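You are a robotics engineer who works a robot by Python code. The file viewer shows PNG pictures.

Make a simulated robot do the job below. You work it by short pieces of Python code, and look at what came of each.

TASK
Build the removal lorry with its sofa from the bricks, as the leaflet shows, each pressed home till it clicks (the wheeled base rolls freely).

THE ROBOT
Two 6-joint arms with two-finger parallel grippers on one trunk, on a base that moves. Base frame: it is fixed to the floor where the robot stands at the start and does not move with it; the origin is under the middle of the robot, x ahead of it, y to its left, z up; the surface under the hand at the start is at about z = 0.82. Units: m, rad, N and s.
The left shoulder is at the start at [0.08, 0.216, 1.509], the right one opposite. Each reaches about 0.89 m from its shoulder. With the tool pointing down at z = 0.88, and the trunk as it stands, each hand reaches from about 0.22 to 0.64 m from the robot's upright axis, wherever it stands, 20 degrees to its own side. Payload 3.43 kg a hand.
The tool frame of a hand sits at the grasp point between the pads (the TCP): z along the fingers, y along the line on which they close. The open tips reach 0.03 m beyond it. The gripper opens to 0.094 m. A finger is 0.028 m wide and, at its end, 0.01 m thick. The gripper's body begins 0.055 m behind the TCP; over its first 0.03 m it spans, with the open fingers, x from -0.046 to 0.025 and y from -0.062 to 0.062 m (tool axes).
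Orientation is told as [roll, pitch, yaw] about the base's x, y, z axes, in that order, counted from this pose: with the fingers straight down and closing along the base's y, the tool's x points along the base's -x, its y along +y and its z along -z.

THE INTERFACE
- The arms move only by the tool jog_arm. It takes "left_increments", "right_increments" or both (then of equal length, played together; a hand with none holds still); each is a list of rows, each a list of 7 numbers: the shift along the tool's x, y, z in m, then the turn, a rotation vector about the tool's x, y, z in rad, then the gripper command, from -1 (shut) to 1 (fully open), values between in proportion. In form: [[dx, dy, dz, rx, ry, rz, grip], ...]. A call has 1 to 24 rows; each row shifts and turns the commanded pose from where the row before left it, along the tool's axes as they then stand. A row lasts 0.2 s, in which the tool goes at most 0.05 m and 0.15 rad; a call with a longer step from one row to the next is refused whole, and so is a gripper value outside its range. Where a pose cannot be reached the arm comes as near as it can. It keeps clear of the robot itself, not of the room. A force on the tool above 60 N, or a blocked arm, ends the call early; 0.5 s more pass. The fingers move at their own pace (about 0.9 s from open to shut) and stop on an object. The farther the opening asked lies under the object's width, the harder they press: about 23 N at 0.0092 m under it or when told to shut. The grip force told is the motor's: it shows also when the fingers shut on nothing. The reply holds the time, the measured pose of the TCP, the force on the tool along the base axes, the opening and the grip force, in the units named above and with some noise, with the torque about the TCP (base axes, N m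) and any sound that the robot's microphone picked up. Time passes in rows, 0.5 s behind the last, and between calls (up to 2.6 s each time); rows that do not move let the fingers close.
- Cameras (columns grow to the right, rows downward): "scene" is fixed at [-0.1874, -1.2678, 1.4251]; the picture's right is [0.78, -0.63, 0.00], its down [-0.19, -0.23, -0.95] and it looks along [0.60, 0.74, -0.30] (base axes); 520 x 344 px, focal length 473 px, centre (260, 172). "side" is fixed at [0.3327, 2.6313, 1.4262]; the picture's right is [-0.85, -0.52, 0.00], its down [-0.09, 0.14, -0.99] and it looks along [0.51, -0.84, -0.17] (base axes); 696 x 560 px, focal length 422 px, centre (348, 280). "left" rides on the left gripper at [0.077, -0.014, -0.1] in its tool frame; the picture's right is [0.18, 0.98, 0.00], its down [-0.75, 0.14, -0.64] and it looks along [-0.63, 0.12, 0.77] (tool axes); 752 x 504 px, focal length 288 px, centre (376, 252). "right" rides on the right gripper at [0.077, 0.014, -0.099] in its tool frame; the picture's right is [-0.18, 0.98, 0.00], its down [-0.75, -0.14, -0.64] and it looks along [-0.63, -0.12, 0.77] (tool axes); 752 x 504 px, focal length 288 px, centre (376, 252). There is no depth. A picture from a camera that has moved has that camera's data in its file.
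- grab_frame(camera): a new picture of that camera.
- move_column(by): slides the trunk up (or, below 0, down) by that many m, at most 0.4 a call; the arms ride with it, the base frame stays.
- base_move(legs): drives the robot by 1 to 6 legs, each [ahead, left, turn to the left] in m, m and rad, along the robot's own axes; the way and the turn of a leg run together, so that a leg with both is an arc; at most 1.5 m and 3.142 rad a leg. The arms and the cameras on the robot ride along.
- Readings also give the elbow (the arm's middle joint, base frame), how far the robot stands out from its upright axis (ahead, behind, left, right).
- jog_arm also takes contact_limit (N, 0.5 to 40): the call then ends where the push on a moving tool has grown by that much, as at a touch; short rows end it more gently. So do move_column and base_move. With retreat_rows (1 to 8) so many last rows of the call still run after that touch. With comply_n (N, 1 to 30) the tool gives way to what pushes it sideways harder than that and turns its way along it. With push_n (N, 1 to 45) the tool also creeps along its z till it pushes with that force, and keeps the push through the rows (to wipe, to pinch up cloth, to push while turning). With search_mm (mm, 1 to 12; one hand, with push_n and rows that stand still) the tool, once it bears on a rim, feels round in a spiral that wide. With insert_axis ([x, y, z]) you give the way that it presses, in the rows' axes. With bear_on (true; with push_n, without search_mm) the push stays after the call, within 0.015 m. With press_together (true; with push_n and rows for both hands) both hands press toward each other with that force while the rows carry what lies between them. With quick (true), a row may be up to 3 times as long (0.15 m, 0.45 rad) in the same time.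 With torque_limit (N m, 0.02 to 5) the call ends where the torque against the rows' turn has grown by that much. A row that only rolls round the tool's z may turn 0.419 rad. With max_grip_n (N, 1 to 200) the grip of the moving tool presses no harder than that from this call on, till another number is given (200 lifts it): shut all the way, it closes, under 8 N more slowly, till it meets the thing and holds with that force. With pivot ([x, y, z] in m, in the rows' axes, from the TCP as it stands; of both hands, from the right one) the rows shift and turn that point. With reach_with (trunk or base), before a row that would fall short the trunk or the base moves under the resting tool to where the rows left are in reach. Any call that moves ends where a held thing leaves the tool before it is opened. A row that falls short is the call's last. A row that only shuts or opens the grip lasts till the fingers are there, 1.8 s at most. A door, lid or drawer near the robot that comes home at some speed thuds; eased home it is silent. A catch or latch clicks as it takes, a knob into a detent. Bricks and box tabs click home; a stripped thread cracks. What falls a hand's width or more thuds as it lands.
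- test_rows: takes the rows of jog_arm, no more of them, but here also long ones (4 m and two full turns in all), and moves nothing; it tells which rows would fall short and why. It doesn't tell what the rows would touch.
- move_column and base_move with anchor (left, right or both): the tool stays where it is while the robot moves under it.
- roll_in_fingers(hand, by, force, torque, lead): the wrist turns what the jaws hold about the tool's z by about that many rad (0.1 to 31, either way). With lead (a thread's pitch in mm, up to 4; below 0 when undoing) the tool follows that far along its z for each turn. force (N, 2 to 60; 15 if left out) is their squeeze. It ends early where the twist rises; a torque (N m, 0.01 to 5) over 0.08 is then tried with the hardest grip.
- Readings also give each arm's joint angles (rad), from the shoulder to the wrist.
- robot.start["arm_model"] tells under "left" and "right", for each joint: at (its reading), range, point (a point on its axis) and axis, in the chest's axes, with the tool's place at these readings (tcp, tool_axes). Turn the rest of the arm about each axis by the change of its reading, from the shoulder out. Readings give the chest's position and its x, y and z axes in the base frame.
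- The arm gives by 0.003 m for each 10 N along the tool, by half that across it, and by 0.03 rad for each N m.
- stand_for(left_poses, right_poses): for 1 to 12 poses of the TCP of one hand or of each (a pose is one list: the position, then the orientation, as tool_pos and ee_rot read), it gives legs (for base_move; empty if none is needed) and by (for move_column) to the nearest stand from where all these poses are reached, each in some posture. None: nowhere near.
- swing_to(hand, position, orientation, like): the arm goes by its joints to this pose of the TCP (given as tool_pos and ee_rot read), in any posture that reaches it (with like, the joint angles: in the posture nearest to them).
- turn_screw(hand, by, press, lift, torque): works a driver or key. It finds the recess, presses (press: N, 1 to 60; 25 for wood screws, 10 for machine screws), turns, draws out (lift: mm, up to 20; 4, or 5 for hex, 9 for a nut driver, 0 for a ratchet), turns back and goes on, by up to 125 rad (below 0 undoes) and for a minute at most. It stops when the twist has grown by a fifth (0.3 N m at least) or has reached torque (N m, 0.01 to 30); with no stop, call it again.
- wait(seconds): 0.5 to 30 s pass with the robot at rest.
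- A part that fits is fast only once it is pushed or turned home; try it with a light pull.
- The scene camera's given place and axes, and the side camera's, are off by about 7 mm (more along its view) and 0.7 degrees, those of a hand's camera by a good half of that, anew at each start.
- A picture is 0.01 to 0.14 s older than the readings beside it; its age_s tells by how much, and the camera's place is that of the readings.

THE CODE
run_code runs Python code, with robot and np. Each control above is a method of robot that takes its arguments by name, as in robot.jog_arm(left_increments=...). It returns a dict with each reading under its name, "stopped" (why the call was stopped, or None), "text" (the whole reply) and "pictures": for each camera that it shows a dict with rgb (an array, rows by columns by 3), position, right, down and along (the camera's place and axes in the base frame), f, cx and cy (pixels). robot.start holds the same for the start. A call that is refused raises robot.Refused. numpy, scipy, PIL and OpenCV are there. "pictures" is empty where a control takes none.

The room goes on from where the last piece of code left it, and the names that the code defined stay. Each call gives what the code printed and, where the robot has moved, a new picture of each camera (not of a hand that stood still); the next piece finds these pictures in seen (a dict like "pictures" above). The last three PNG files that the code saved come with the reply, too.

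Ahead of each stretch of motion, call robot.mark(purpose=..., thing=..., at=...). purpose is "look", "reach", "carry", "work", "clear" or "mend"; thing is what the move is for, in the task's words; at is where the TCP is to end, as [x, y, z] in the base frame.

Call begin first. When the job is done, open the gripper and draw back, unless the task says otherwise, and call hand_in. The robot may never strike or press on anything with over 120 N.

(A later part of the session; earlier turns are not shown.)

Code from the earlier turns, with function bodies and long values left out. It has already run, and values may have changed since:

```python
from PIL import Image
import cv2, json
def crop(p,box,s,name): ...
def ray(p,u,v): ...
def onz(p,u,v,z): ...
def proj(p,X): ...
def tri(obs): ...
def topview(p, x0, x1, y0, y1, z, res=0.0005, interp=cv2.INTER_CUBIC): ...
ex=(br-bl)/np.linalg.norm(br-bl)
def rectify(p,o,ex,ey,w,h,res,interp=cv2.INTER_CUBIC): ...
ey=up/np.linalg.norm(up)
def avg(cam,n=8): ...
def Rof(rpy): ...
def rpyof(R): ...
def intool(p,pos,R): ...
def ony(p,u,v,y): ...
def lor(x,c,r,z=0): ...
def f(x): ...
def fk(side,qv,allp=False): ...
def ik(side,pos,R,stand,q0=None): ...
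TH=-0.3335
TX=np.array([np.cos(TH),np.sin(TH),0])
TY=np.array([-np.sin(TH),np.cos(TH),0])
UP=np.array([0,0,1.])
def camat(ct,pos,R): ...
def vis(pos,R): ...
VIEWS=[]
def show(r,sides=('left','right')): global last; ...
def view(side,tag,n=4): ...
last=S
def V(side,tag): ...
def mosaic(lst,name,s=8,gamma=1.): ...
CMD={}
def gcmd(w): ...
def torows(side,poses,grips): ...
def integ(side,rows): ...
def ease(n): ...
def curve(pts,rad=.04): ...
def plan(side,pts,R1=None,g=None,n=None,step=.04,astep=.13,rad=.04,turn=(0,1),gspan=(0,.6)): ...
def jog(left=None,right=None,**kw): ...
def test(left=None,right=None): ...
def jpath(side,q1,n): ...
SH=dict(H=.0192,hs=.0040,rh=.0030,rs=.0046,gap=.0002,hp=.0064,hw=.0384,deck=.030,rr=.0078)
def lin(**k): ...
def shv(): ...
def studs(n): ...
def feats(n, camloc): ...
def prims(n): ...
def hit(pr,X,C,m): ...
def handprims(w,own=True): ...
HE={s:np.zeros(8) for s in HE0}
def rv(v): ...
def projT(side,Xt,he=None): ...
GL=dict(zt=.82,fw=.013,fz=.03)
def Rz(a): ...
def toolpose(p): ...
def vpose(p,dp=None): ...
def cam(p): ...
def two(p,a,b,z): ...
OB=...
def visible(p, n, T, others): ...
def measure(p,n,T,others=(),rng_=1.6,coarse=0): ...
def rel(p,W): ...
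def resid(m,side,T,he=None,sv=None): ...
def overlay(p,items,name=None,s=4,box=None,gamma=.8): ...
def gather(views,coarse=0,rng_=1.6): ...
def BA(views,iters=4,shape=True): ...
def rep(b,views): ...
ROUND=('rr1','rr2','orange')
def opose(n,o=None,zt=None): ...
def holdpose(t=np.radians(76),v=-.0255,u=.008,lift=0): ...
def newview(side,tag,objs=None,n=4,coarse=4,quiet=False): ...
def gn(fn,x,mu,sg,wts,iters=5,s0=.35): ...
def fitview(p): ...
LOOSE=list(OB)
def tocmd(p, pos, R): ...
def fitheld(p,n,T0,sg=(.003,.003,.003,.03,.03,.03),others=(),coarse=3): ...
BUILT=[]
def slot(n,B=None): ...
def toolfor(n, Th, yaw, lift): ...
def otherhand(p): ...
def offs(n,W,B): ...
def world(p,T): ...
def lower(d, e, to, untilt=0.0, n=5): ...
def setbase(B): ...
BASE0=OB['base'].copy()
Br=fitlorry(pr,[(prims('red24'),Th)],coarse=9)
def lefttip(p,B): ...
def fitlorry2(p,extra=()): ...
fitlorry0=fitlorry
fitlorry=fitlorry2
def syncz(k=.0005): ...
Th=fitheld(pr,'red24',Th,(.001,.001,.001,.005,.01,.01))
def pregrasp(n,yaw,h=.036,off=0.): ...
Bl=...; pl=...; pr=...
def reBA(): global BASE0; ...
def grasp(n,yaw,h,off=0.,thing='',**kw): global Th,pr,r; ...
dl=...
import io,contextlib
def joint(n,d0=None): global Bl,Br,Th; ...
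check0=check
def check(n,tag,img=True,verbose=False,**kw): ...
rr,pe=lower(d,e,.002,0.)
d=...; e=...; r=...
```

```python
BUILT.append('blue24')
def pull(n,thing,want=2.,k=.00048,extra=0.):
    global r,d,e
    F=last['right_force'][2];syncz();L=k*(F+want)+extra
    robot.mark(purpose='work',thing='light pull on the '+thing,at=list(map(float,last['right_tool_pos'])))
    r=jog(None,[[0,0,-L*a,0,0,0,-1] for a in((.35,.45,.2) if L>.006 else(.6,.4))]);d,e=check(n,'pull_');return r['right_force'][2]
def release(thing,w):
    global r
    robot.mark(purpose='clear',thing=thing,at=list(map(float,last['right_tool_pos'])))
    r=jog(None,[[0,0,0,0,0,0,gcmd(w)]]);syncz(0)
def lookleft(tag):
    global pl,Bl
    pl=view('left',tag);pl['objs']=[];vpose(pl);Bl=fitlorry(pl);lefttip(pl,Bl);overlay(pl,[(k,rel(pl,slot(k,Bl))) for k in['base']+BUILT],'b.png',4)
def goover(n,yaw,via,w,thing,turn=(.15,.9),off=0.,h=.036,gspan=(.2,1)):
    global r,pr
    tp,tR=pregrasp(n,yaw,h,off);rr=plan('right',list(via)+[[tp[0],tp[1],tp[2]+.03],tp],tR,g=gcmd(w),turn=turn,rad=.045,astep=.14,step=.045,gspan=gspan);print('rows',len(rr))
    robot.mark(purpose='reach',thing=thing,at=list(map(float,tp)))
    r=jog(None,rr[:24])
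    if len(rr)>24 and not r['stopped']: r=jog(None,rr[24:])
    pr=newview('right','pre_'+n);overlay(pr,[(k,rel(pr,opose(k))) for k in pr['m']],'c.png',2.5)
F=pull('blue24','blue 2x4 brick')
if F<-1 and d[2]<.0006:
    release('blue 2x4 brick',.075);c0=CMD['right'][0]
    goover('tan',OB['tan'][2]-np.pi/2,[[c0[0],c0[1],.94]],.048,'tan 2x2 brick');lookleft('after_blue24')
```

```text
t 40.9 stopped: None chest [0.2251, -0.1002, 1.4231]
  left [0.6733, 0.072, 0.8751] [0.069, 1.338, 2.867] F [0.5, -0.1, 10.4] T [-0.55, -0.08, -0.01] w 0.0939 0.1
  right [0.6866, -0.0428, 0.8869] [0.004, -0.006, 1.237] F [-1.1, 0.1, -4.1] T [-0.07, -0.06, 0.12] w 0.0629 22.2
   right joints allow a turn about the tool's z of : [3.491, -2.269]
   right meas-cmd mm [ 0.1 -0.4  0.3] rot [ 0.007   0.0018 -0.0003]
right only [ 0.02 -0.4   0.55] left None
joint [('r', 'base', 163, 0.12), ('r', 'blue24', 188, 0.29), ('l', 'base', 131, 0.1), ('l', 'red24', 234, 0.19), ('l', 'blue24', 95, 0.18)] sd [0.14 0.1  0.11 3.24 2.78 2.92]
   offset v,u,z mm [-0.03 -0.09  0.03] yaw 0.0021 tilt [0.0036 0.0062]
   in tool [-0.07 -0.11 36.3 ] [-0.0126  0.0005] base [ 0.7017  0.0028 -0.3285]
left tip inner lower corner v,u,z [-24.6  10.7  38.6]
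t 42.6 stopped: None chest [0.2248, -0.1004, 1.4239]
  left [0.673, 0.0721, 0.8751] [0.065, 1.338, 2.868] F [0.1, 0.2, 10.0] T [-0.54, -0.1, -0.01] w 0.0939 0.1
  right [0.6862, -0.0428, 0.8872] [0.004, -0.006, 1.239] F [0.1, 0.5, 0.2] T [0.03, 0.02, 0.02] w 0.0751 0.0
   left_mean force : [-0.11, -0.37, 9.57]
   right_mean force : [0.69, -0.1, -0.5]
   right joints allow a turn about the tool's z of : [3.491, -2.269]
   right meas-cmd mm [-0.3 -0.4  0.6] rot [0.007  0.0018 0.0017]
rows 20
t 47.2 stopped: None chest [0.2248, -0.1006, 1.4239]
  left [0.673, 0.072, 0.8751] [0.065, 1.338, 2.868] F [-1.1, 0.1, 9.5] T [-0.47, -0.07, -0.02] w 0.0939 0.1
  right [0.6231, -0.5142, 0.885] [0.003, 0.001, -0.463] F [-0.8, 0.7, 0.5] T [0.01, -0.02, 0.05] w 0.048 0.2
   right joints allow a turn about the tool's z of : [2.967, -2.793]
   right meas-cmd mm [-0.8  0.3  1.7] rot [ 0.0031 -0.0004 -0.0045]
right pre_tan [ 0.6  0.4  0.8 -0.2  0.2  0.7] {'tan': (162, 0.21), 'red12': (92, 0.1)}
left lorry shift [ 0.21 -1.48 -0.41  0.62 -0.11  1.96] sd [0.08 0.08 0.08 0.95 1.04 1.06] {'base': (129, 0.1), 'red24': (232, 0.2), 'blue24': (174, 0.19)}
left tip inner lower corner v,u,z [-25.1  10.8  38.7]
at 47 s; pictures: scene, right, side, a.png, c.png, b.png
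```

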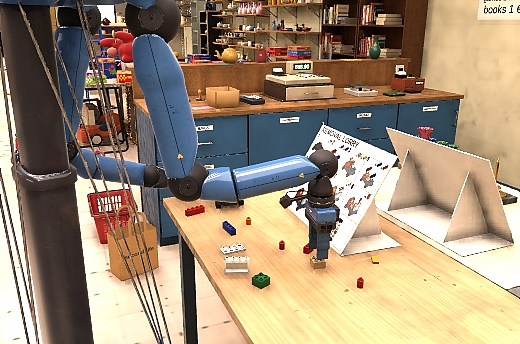

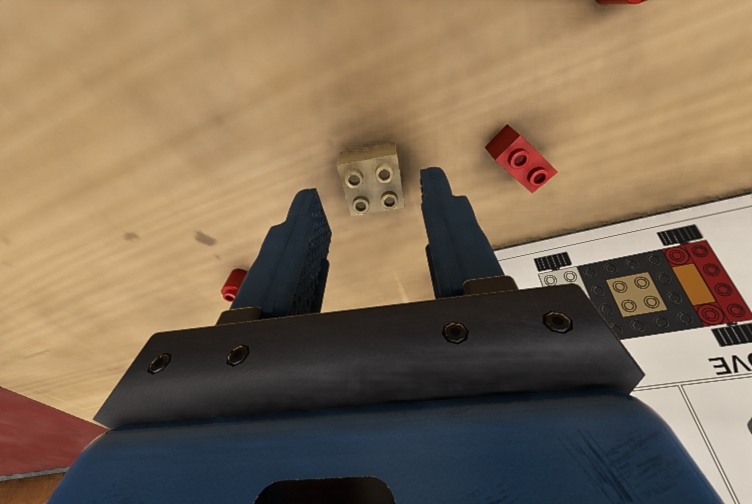

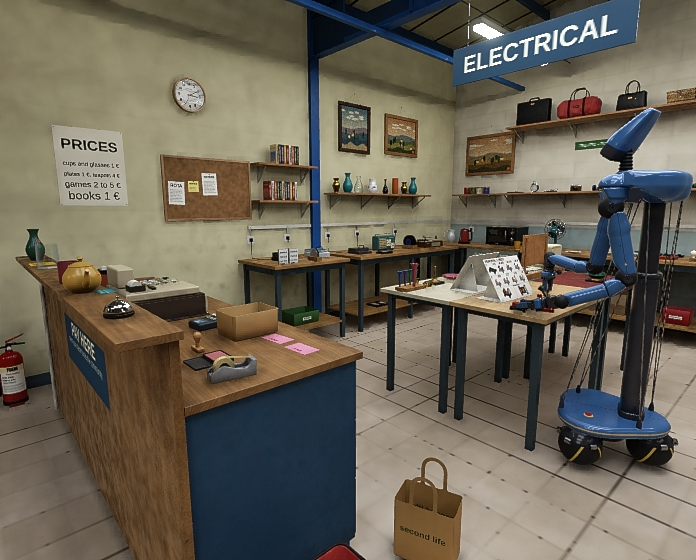

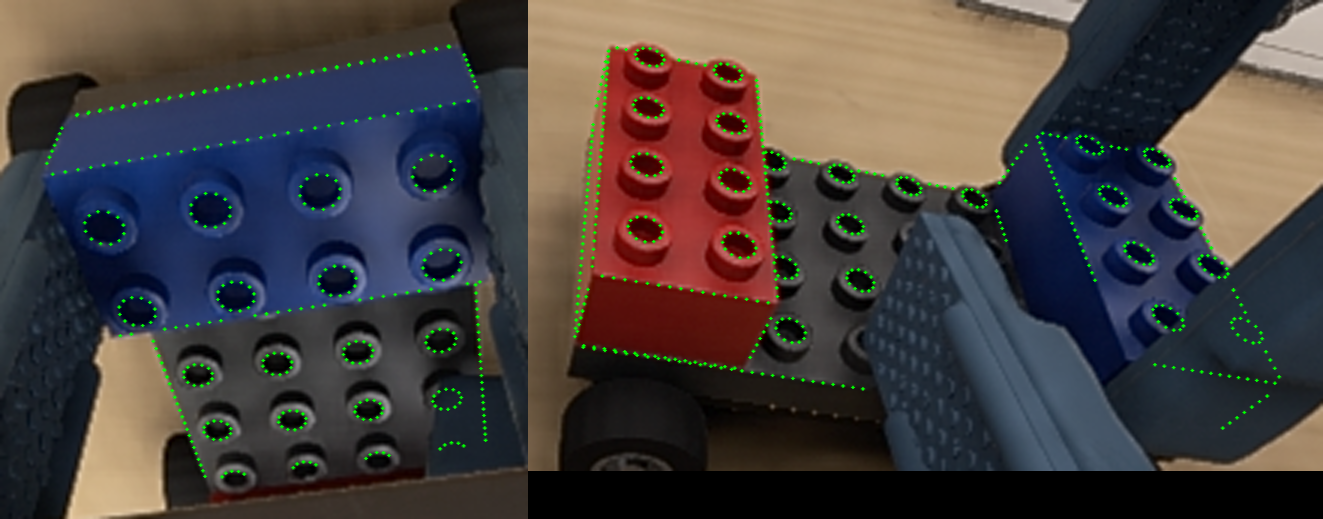

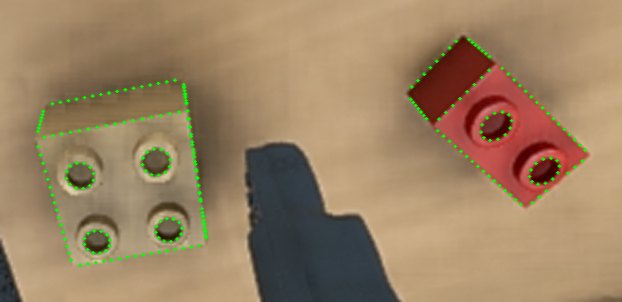

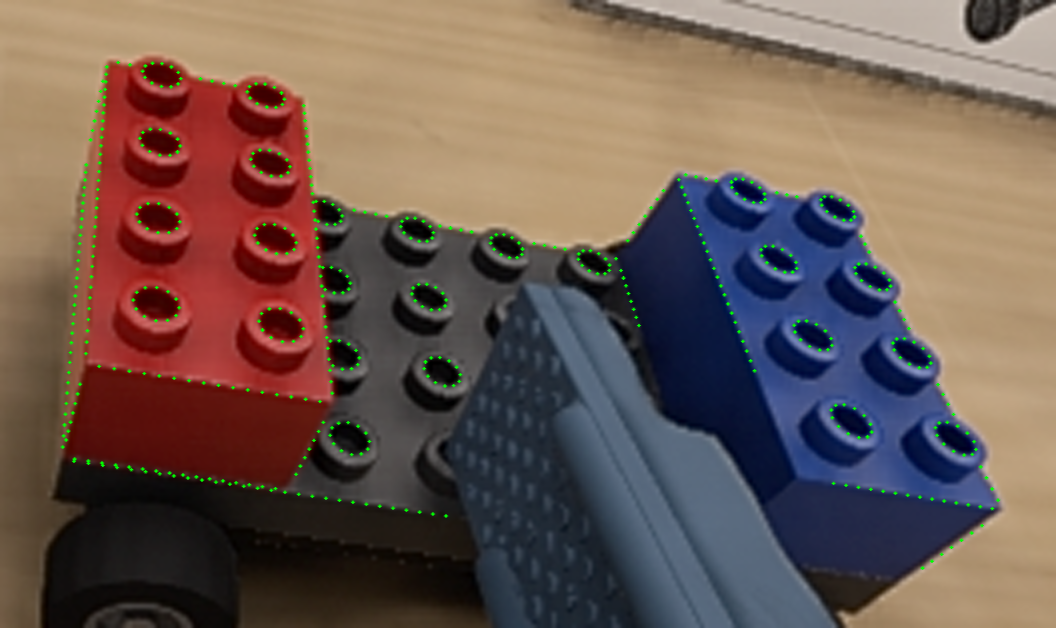

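```python
def carry(n,yaw,thing,zc,lift=.011,via=(),ov=(0,0),oh=(0,0),turn=(.08,.85),z1=.915):
    global r,d,e
    tp,tR=toolfor(n,Th,yaw,lift);c0=CMD['right'][0];top=tp+TX*ov[0]+TY*ov[1];top[2]=zc;tp=tp+TX*oh[0]+TY*oh[1]
    rr=plan('right',[[c0[0],c0[1],z1]]+list(via)+[top,tp],tR,turn=turn,rad=.04,astep=.14,step=.045);print('rows',len(rr))
    t=robot.test_rows(right_increments=rr[:24])['text']
    if 'every row' not in t: print(t);return False
    robot.mark(purpose='carry',thing=thing,at=list(map(float,tp)))
    r=jog(None,rr[:24])
    if len(rr)>24 and not r['stopped']: r=jog(None,rr[24:])
    d,e=check(n,'hover_');return not r['stopped']
reBA()
grasp('tan',OB['tan'][2]-np.pi/2,.0095,thing='tan 2x2 brick')
if abs(r['right_grip_width']-.0313)<.002:
    carry('tan',OB['base'][2],'tan 2x2 brick (box)',.95,lift=.012,ov=(.010,0),oh=(.002,.0007))
```

```text
HE [-7.51  1.52  4.88  2.26  7.36  0.99  0.38  0.01] {'H': 18.7, 'hs': 4.38, 'rh': 2.89, 'rs': 4.6, 'gap': 0.26, 'hp': 5.76, 'hw': 38.53, 'deck': 31.9, 'rr': 7.64, 'zt': 818.33, 'fw': 13.38, 'fz': 28.91}
delta [ 0.0005 -0.0007 -0.0288]
t 49.5 stopped: None chest [0.2248, -0.1005, 1.4239]
  left [0.673, 0.072, 0.8751] [0.065, 1.338, 2.868] F [-0.2, -0.3, 9.8] T [-0.51, -0.1, -0.02] w 0.0939 0.0
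  right [0.624, -0.5152, 0.8562] [0.005, -0.001, -0.463] F [0.5, 0.2, -0.4] T [0.0, -0.02, -0.03] w 0.0307 23.5
   right joints allow a turn about the tool's z of : [2.967, -2.793]
   right meas-cmd mm [-0.4  0.   1.7] rot [ 0.0068 -0.0026 -0.0066]
held tan bottom centre in tool [ 0.9  -0.27 37.19] tilt [-0.     0.005] xaxis [0.0117 0.9999 0.005 ] sd [0.2  0.12 0.32 4.44 3.9  5.43] 99 0.18
rows 18
t 53.6 stopped: None chest [0.2249, -0.1002, 1.4239]
  left [0.6731, 0.0722, 0.8751] [0.066, 1.338, 2.867] F [0.4, -0.1, 10.2] T [-0.56, -0.04, 0.0] w 0.0939 0.1
  right [0.7056, 0.0027, 0.9019] [0.002, -0.005, -0.345] F [-0.8, 0.4, 0.2] T [0.0, 0.0, 0.01] w 0.0306 23.4
   right joints allow a turn about the tool's z of : [1.92, -4.014]
   right meas-cmd mm [ 0.8 -0.1  2. ] rot [ 0.0002 -0.0054 -0.0048]
right only [ 1.6   2.54 14.71] left [ 1.55  2.55 14.48]
joint [('r', 'base', 60, 0.2), ('r', 'red24', 172, 0.2), ('r', 'blue24', 143, 0.19), ('r', 'tan', 98, 0.2), ('l', 'base', 56, 0.2), ('l', 'red24', 228, 0.2), ('l', 'blue24', 92, 0.11), ('l', 'tan', 69, 0.19)] sd [0.12 0.12 0.13 4.46 3.04 4.17]
   offset v,u,z mm [ 1.74  2.48 14.37] yaw -0.0101 tilt [0.0026 0.0008]
   in tool [ 0.79 -0.27 37.57] [-0.0074  0.0046] base [ 0.7028  0.0008 -0.3258]
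left tip inner lower corner v,u,z [-25.   10.7  38.7]
at 54 s; pictures: scene, right, side, a.png
```

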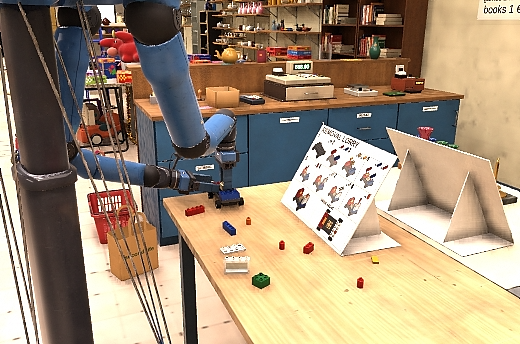

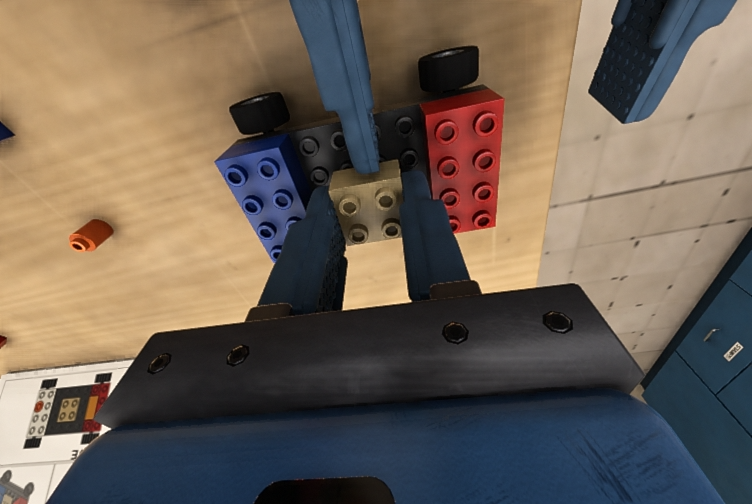

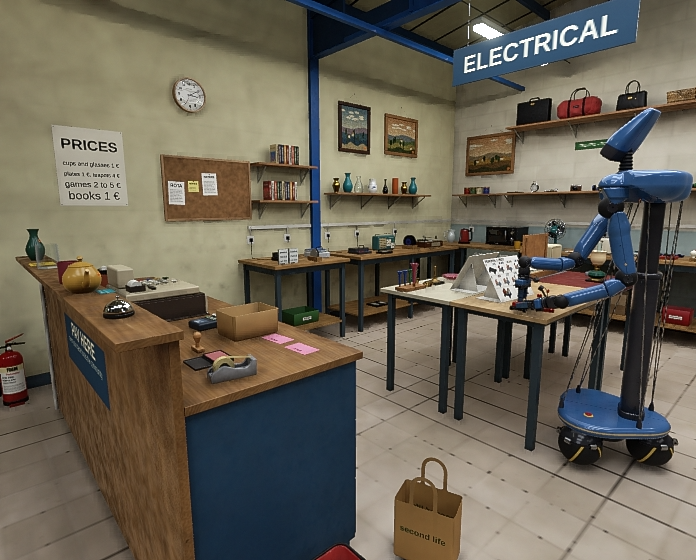

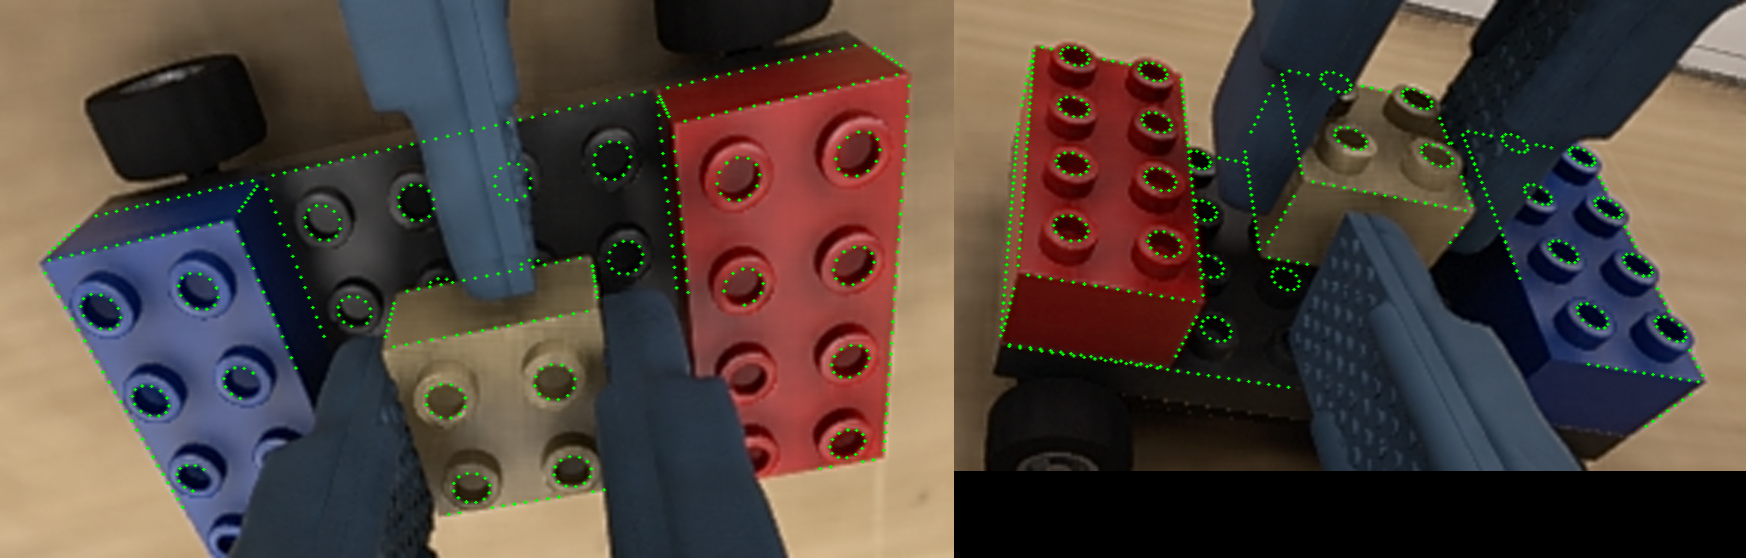

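```python
def seat(n,thing,push,rows=5,to=.002,untilt=0.,tol=.0005):
    global r,d,e
    rr,pe=lower(d,e,to,untilt)
    robot.mark(purpose='work',thing='press the %s home'%thing,at=list(map(float,pe-[0,0,to])))
    r=jog(None,rr,contact_limit=8);d,e=check(n,'touch_')
    if push and np.hypot(*d[:2])<tol and abs(e)<.015 and 'heard' not in r:
        r=jog(None,[[0,0,0,0,0,0,-1]]*rows,push_n=push);d,e=check(n,'pressed_')
seat('tan','tan 2x2 brick',20)
```

```text
t 54.9 stopped: None chest [0.2244, -0.1005, 1.424]
  left [0.6728, 0.072, 0.8752] [0.063, 1.339, 2.867] F [-0.2, -0.8, 10.0] T [-0.51, -0.11, -0.01] w 0.0939 0.0
  right [0.7031, 0.0008, 0.8908] [0.001, -0.004, -0.332] F [0.4, 0.5, 5.0] T [0.0, -0.01, -0.06] w 0.0306 23.3
   right joints allow a turn about the tool's z of : [1.92, -4.014]
   right meas-cmd mm [ 0.8 -0.2  3.2] rot [-0.0004 -0.0041 -0.0019]
right only [-0.15  0.08  3.45] left [-0.11  0.15  3.29]
joint [('r', 'base', 66, 0.2), ('r', 'red24', 179, 0.1), ('r', 'blue24', 127, 0.2), ('r', 'tan', 89, 0.19), ('l', 'base', 39, 0.3), ('l', 'red24', 233, 0.19), ('l', 'blue24', 75, 0.11), ('l', 'tan', 47, 0.19)] sd [0.14 0.12 0.18 4.67 3.23 4.31]
   offset v,u,z mm [-0.05  0.07  3.27] yaw 0.0014 tilt [0.0047 0.0043]
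   in tool [ 0.82 -0.27 37.47] [-0.0095  0.005 ] base [ 0.7025  0.0011 -0.3272]
left tip inner lower corner v,u,z [-25.4  10.9  38.7]
t 56.5 stopped: None chest [0.2212, -0.1009, 1.4236]
  left [0.6725, 0.0729, 0.8766] [0.052, 1.337, 2.855] F [-0.2, 0.4, 9.3] T [-0.46, -0.06, -0.04] w 0.0939 0.0
  right [0.7032, 0.0029, 0.8875] [0.006, -0.008, -0.329] F [-0.9, 0.4, 20.4] T [-0.06, 0.05, -0.02] w 0.0305 22.5
   left_mean force : [0.17, -0.08, 8.48]
   right_mean force : [-0.43, 0.34, 15.55]
   right joints allow a turn about the tool's z of : [1.92, -4.014]
   heard : click
   right meas-cmd mm [ 0.9  1.9 -0.1] rot [ 0.0031 -0.0095  0.0011]
right only [-0.14  0.08  0.22] left [-0.05  0.12  0.02]
joint [('r', 'base', 79, 0.2), ('r', 'red24', 176, 0.2), ('r', 'blue24', 123, 0.19), ('r', 'tan', 87, 0.2), ('l', 'base', 50, 0.2), ('l', 'red24', 235, 0.2), ('l', 'blue24', 65, 0.11), ('l', 'tan', 37, 0.2)] sd [0.15 0.12 0.2  4.8  3.28 4.4 ]
   offset v,u,z mm [-0.06  0.08  0.06] yaw 0.0009 tilt [ 0.002  -0.0013]
   in tool [ 0.79 -0.24 37.46] [-0.0096  0.0037] base [ 0.7037  0.0031 -0.3269]
left tip inner lower corner v,u,z [-26.7   7.9  38.7]
at 56 s; pictures: scene, right, side, a.png
```

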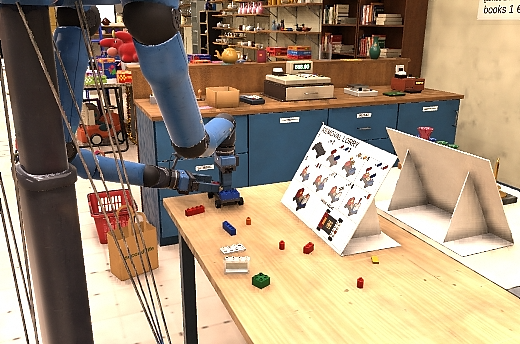

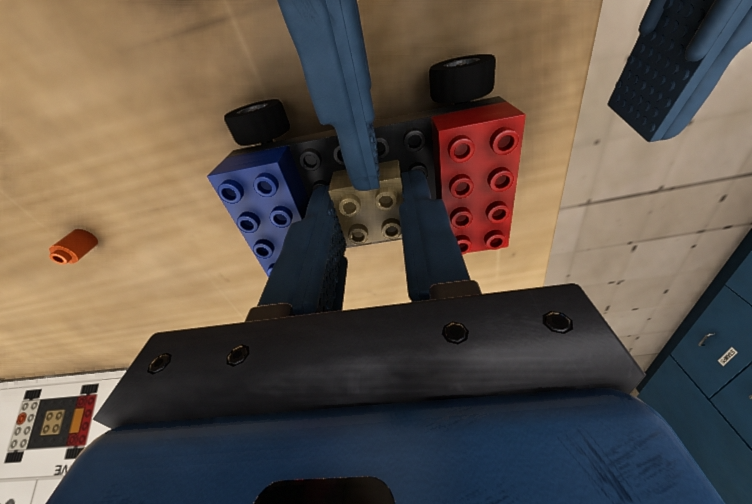

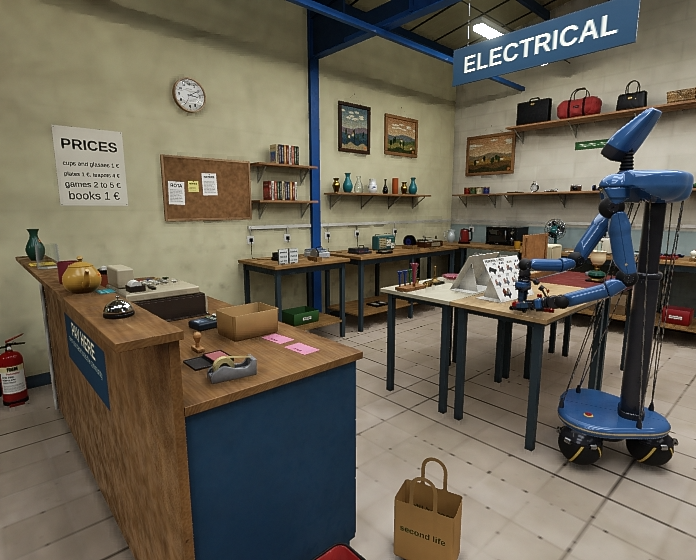

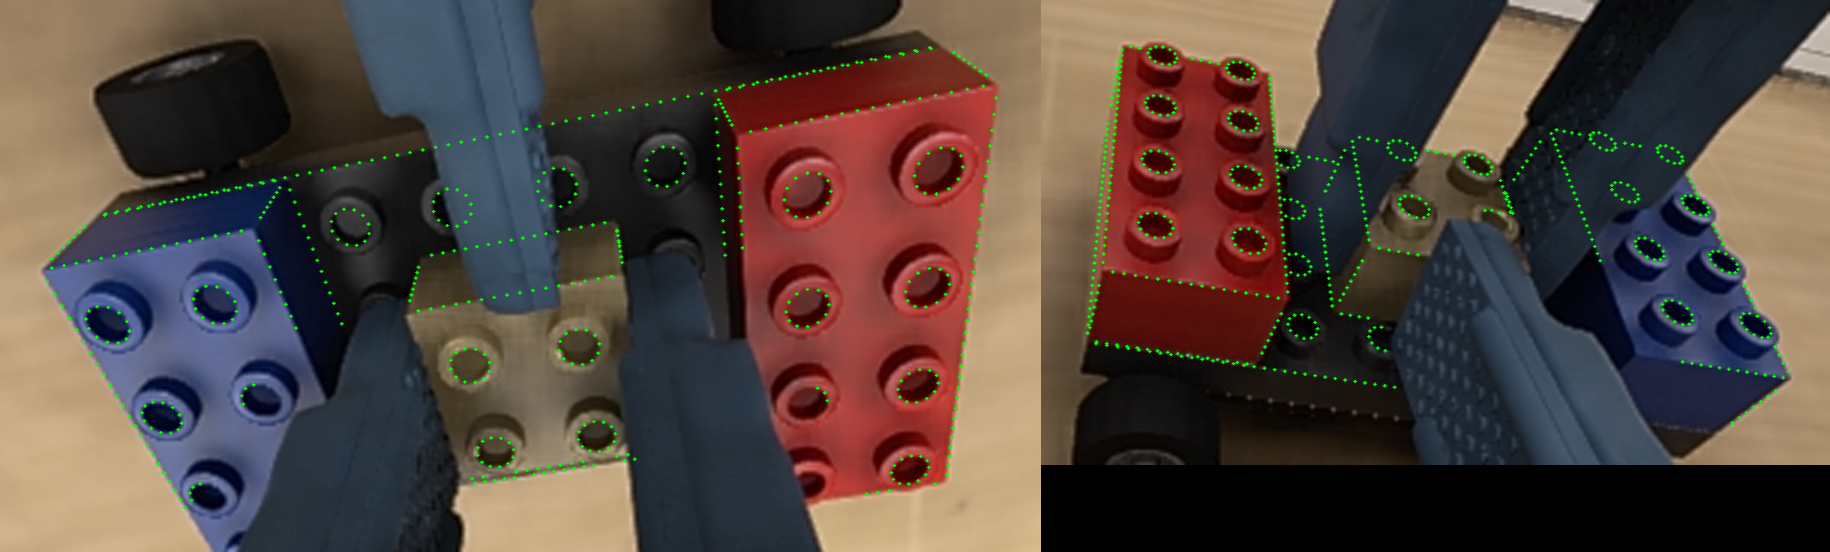

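```python
BUILT.append('tan')
F=pull('tan','tan 2x2 brick')
if F<-1 and d[2]<.0006: release('tan 2x2 brick',.0365)
cd,cc,cb=cam(V('right','drive')),cam(V('right','col')),cam(V('right','pre_blue24'))
T2=lambda X:np.array([X@TX,X@TY,X[2]])
A,res=tri([(cd,407,127.5),(cc,415,155),(cb,101,295.5)]);print('corner',A,T2(A),res)
Bk,res=tri([(cd,378.5,260),(cc,379,302.5)]);print('foot back',T2(Bk),res)
print('left corner',T2(onz(cb,639,289.5,A[2])))
for c_,uv in((cd,(397.5,302)),(cc,(409.5,302)),(cb,(46,458))):
    o,dr=ray(c_,*uv);nrm=np.cross(ex,ey);X=o+dr*((A-o)@nrm)/(dr@nrm);print('edge',T2(X))
print('yellow',T2(np.r_[OB['yellow'][:2],0]),np.degrees(OB['yellow'][2]-TH))
mosaic([(V('right','hover_red24'),(540,60,752,340)),(V('right','pressed2_red24'),(540,60,752,340))],'b.png',4,.55)
mosaic([(V('left','hover_blue24'),(400,0,752,260)),(V('left','pressed2_red24'),(330,0,752,260))],'c.png',2,.6)
```

```text
t 57.2 stopped: None chest [0.2246, -0.1009, 1.423]
  left [0.6751, 0.0728, 0.8746] [0.064, 1.339, 2.868] F [0.6, -1.1, 9.0] T [-0.51, -0.07, -0.05] w 0.0939 0.2
  right [0.7021, 0.0024, 0.8889] [0.002, -0.003, -0.329] F [-1.7, 0.2, -1.7] T [0.1, -0.11, -0.01] w 0.0305 23.1
   right joints allow a turn about the tool's z of : [1.92, -4.014]
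   right meas-cmd mm [-0.2  1.4  1.3] rot [ 0.0009 -0.0035  0.0011]
right only [-0.22  0.11  0.35] left [-0.25  0.18  0.27]
joint [('r', 'base', 78, 0.2), ('r', 'red24', 174, 0.2), ('r', 'blue24', 125, 0.18), ('r', 'tan', 79, 0.1), ('l', 'base', 38, 0.2), ('l', 'red24', 233, 0.2), ('l', 'blue24', 68, 0.11), ('l', 'tan', 27, 0.12)] sd [0.17 0.13 0.21 4.93 3.47 4.78]
   offset v,u,z mm [-0.19  0.12  0.27] yaw -0.0007 tilt [0.006  0.0004]
   in tool [ 0.89 -0.21 37.3 ] [-0.0108  0.003 ] base [ 0.7021  0.0018 -0.3257]
left tip inner lower corner v,u,z [-25.   10.9  38.7]
t 58.1 stopped: None chest [0.2244, -0.1008, 1.4233]
  left [0.675, 0.073, 0.8747] [0.062, 1.338, 2.867] F [-0.3, -0.2, 9.2] T [-0.52, -0.06, 0.03] w 0.0939 0.0
  right [0.7037, 0.0011, 0.8898] [0.002, -0.005, -0.329] F [-0.8, 0.4, -0.3] T [-0.01, -0.02, 0.01] w 0.0367 0.0
   left_mean force : [0.36, -0.18, 9.45]
   right_mean force : [-0.44, 0.32, -1.64]
   right joints allow a turn about the tool's z of : [1.92, -4.014]
   right meas-cmd mm [1.4 0.1 2.2] rot [ 0.0003 -0.0054  0.0011]
corner [ 0.7057 -0.5189  0.8231] [ 0.8367 -0.2593  0.8231] [array([-0. , -0.2]), array([-0. ,  0.2]), array([0.1, 0.1])]
foot back [ 1.0294 -0.2605  0.8207] [array([ 0.2, -0. ]), array([-0.2,  0. ])]
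left corner [0.841  0.1603 0.8231]
edge [ 0.9304 -0.2601  0.9863]
edge [ 0.8985 -0.2595  0.9308]
edge [ 0.8907 -0.2604  0.9172]
yellow [ 0.9115 -0.3097  0.    ] 64.53740740583696
at 58 s; pictures: scene, right, side, a.png, b.png, c.png
```

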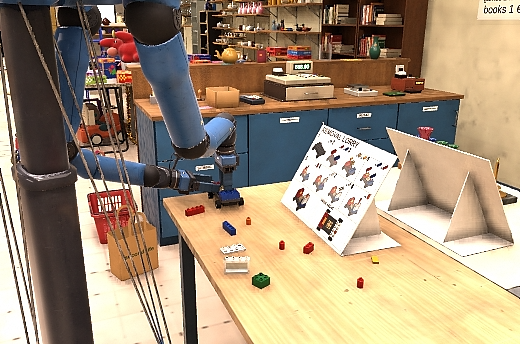

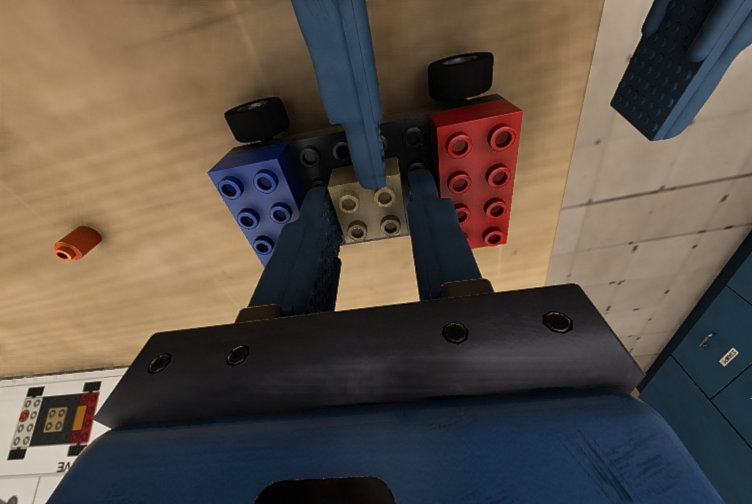

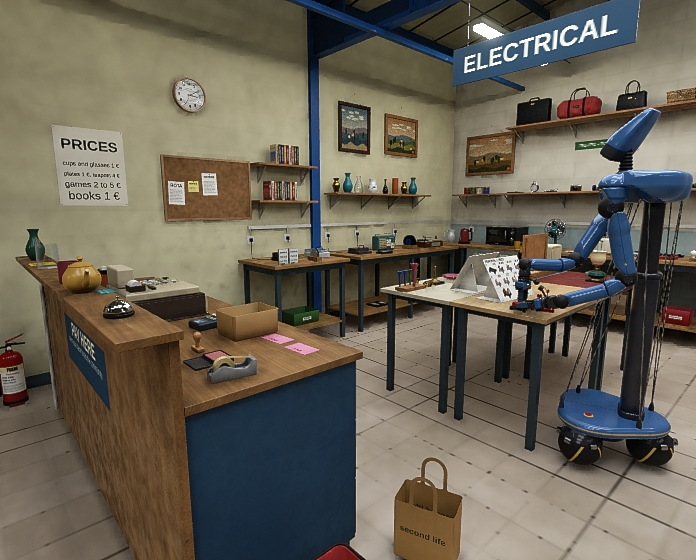

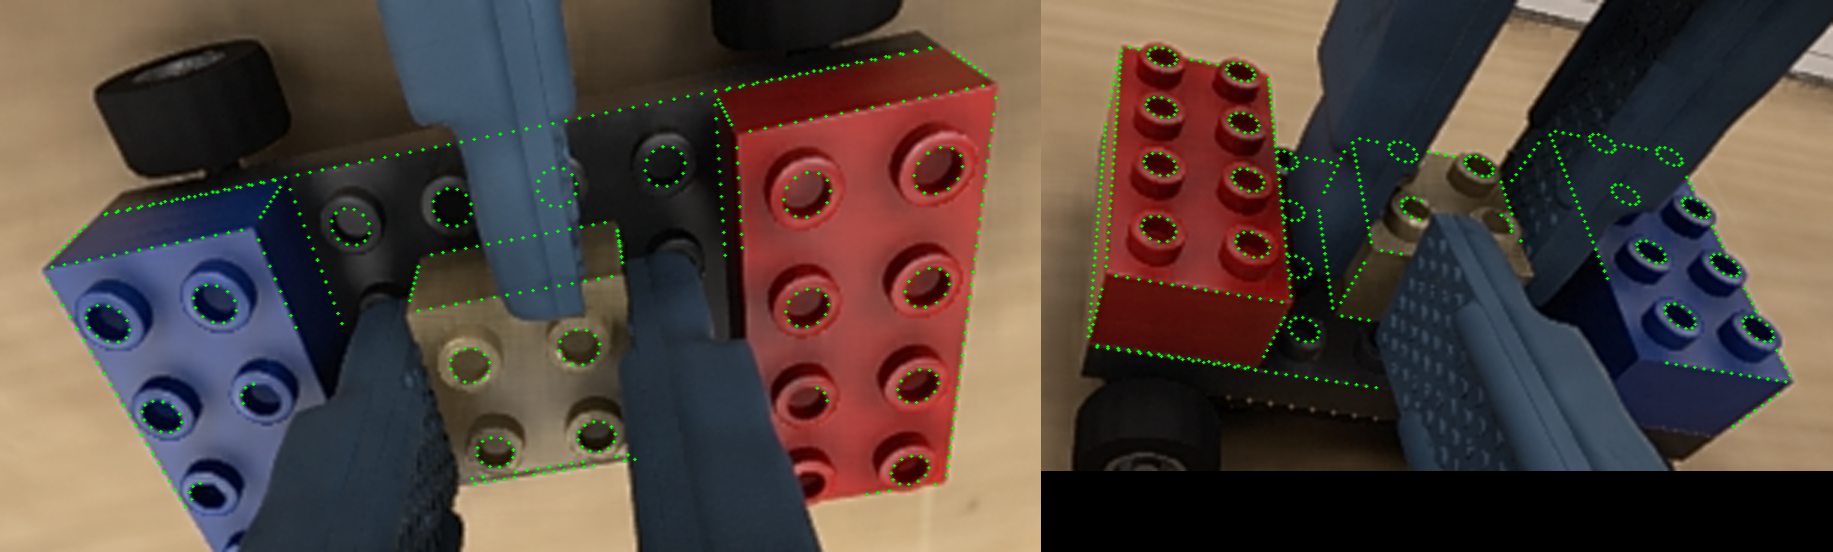

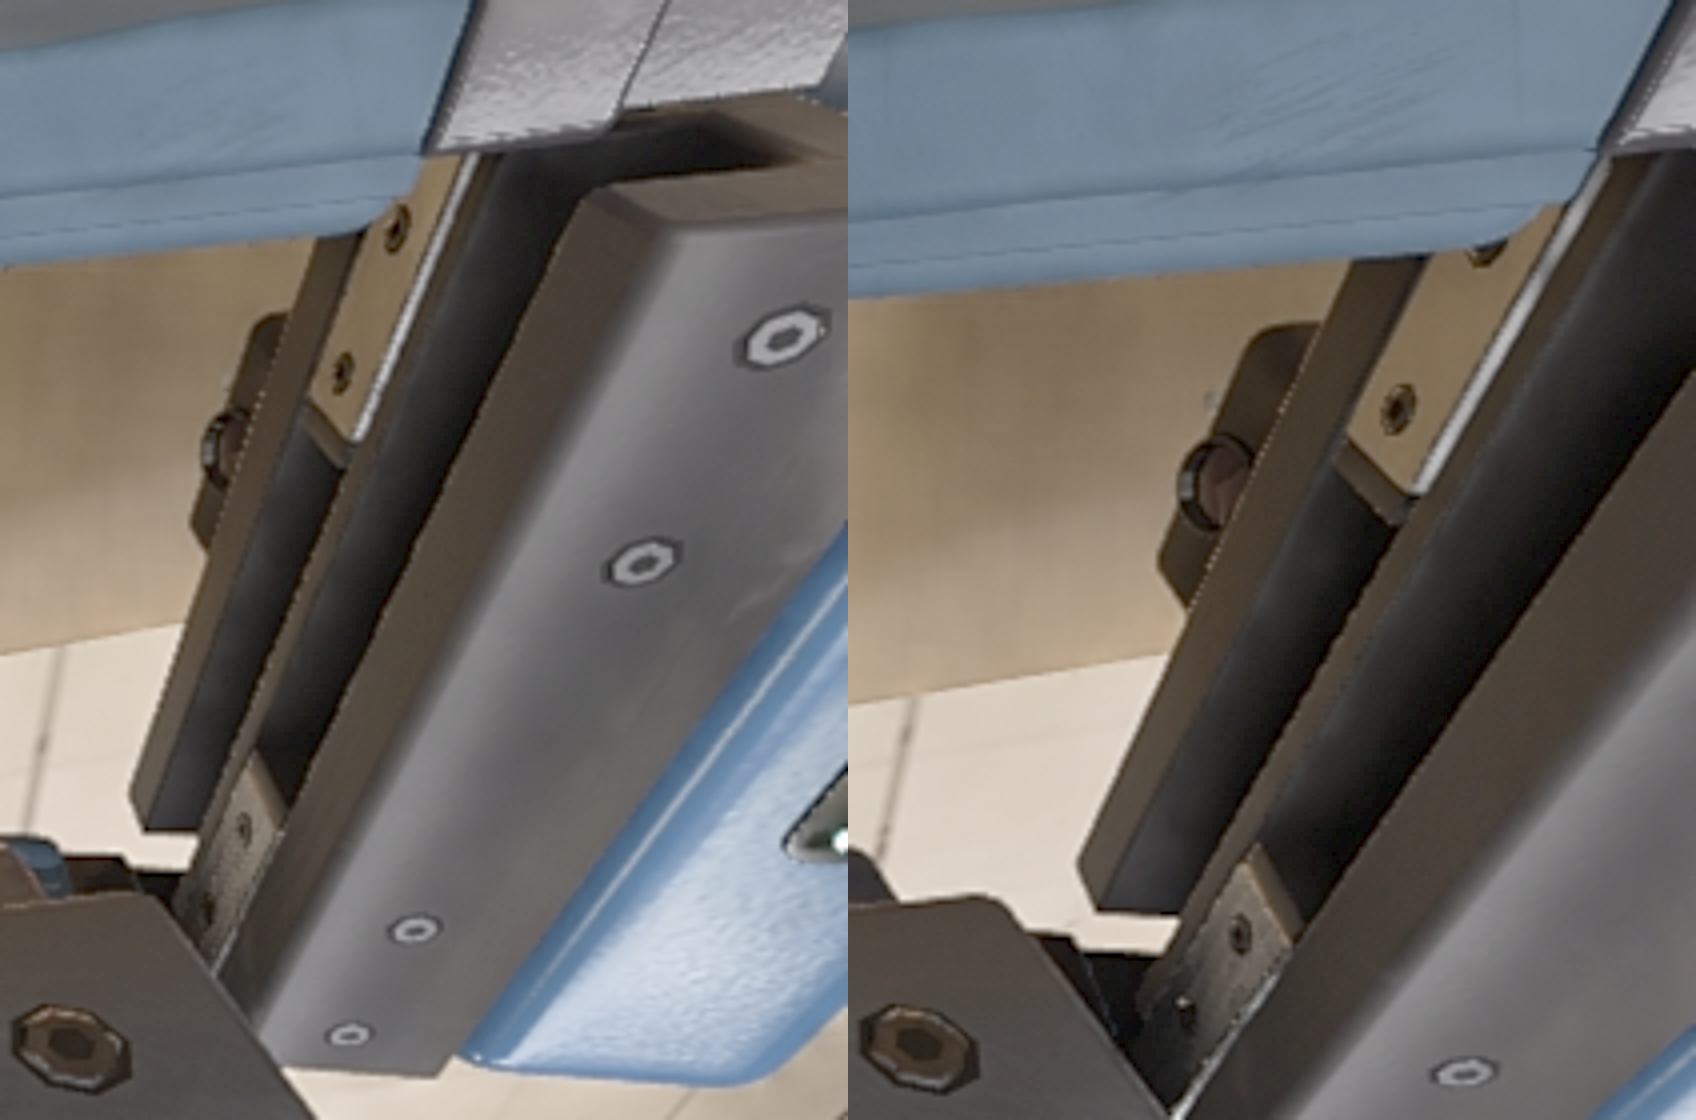

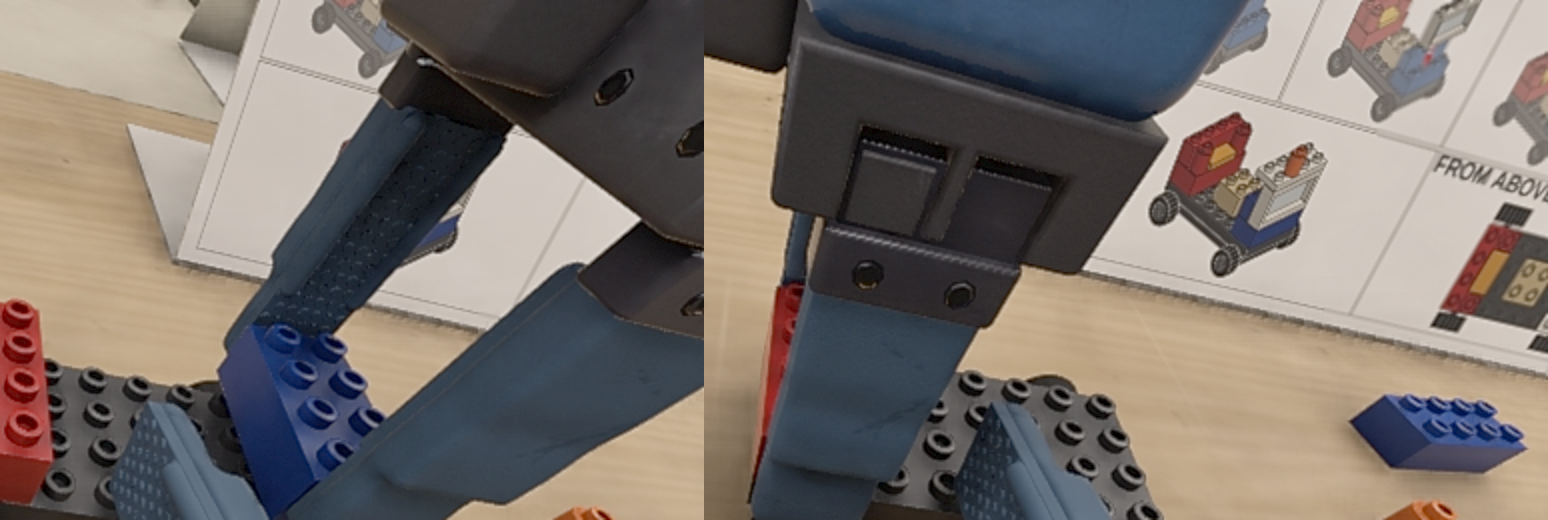

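```python
p=V('left','after_blue24');_b=OB['base'].copy();_B=BUILT[:];BUILT[:]=['red24','blue24']
B=fitlorry(p);BUILT[:]=_B;OB['base']=_b
def wheelpts(p,B,Rw,u0,v0,v1,zc):
    t=np.linspace(0,2*np.pi,60)
    X=np.vstack([np.c_[np.full(60,v),u0+Rw*np.cos(t),zc+Rw*np.sin(t)] for v in(v0,v1)])@B[1].T+B[0]
    return proj(cam(p),X)
c_=cam(p)
def onv(c_,B,u,v,vv):
    o,dr=ray(c_,u,v);o=B[1].T@(o-B[0]);dr=B[1].T@dr;return o+dr*(vv-o[0])/dr[0]
ims=[]
for pp,BB,box in((p,B,(345,245,420,312)),(V('right','pull_tan'),Br,(420,45,505,112))):
    im=cv2.resize((255*(pp['rgb'][box[1]:box[3],box[0]:box[2]]/255.)**.5).astype(np.uint8),None,fx=11,fy=11,interpolation=cv2.INTER_CUBIC)
    for Rw,col in((.014,(0,255,0)),(.015,(255,0,0))):
        for u,v in (wheelpts(pp,BB,Rw,.05,-.0345,-.0465,Rw-.0005)-box[:2])*11: cv2.circle(im,(int(u),int(v)),2,col,-1)
    ims.append(im)
Image.fromarray(np.hstack(ims)).save('a.png')
```

```text
left lorry shift [-0.2  -0.43 -0.39  0.59 -0.12 -0.92] sd [0.08 0.08 0.08 0.95 1.04 1.06] {'base': (129, 0.1), 'red24': (233, 0.2), 'blue24': (173, 0.19)}
at 58 s; pictures: a.png
```

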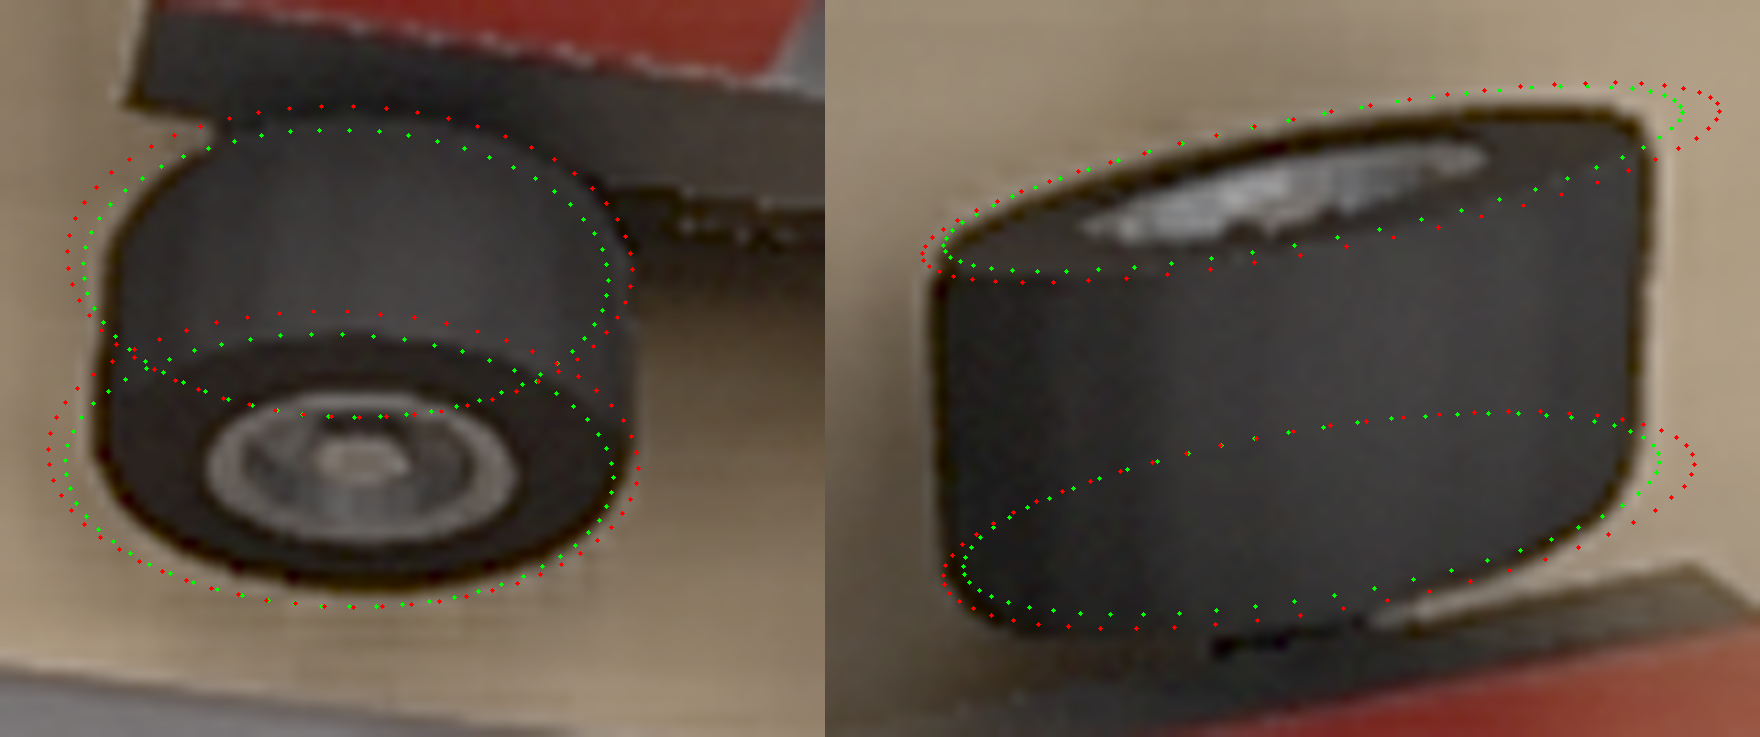

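```python
TT=lambda a,b,z:TX*a+TY*b+UP*z
HP=np.array([[x,y,z] for x in(-.025,.025) for y in(-.053,-.026,0,.026,.053) for z in(-.055,-.075,-.1)]+[[-.046,y,z] for y in(-.018,0,.018) for z in(-.06,-.08,-.1,-.115)]+[[.043*np.cos(a),.043*np.sin(a),z] for a in np.arange(0,6.28,.5) for z in(-.11,-.14,-.17,-.2,-.23)]+[[.108,y,-.11] for y in(0,.03)]+[[x,y,z] for x in(-.018,.018) for y in(-.032,.032) for z in(.03,0,-.03)])
def leafgap(rows):
    out=[]
    for i in range(len(rows)):
        p_,R_,_=integ('right',rows[:i+1]);X=HP@R_.T+p_-A;a=X@TY;b=X@ey;n_=X@np.cross(TY,ey)
        out.append(np.sqrt((a-np.clip(a,0,.42))**2+(b-np.clip(b,0,.305))**2+n_**2).min())
    return np.round(np.array(out)*1e3).astype(int)
yawY=OB['yellow'][2];tp,tR=pregrasp('yellow',yawY,.019,.014);c0=CMD['right'][0]
rr=plan('right',[[c0[0]+.002,c0[1],.95],TT(.70,-.05,.945),TT(.765,-.355,.92),TT(.893,-.345,.89),tp],tR,g=gcmd(.030),turn=(.12,.75),rad=.07,step=.045,gspan=(.2,1));print(len(rr),leafgap(rr),max(np.linalg.norm(x[:3]) for x in rr))
t=robot.test_rows(right_increments=rr[:24])['text'];print(t)
if len(rr)<=24 and leafgap(rr).min()>=8 and 'every row' in t:
    robot.mark(purpose='reach',thing='yellow 1x2 tile (sofa cushion)',at=list(map(float,tp)))
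    r=jog(None,rr);pr=newview('right','pre_yellow');overlay(pr,[(k,rel(pr,opose(k))) for k in pr['m']],'c.png',4);lookleft('after_tan')
    crop(avg('scene',3),(300,120,440,290),6,'a.png')
```

```text
23 [166 170 176 176 173 166 159 152 144 135 126 115 105  95  85  85  91  83  60  42  28  19  14] 0.0430694112218454
every row is in reach
t 63.2 stopped: None chest [0.2244, -0.101, 1.4233]
  left [0.675, 0.0729, 0.8746] [0.065, 1.338, 2.867] F [0.0, -0.6, 8.9] T [-0.57, -0.09, -0.01] w 0.0939 0.0
  right [0.7514, -0.6015, 0.8658] [-0.001, -0.004, 0.789] F [-0.4, 0.4, 0.2] T [-0.03, 0.02, -0.02] w 0.0299 0.1
   right joints allow a turn about the tool's z of : [4.363, -1.571]
   right meas-cmd mm [ 1.4 -0.5 -0.4] rot [ 0.0021 -0.0035 -0.0039]
right pre_yellow [-0.8 -0.7  0.1  0.1  0.4  0.4] {'red12': (85, 0.12), 'yellow': (78, 0.2)}
left lorry shift [ 0.56  0.55 -1.02  1.04  0.32 -1.95] sd [0.08 0.08 0.08 0.96 1.09 1.07] {'base': (66, 0.1), 'red24': (230, 0.19), 'blue24': (167, 0.11), 'tan': (94, 0.19)}
left tip inner lower corner v,u,z [-25.   10.7  38.6]
at 63 s; pictures: scene, right, side, c.png, b.png, a.png
```

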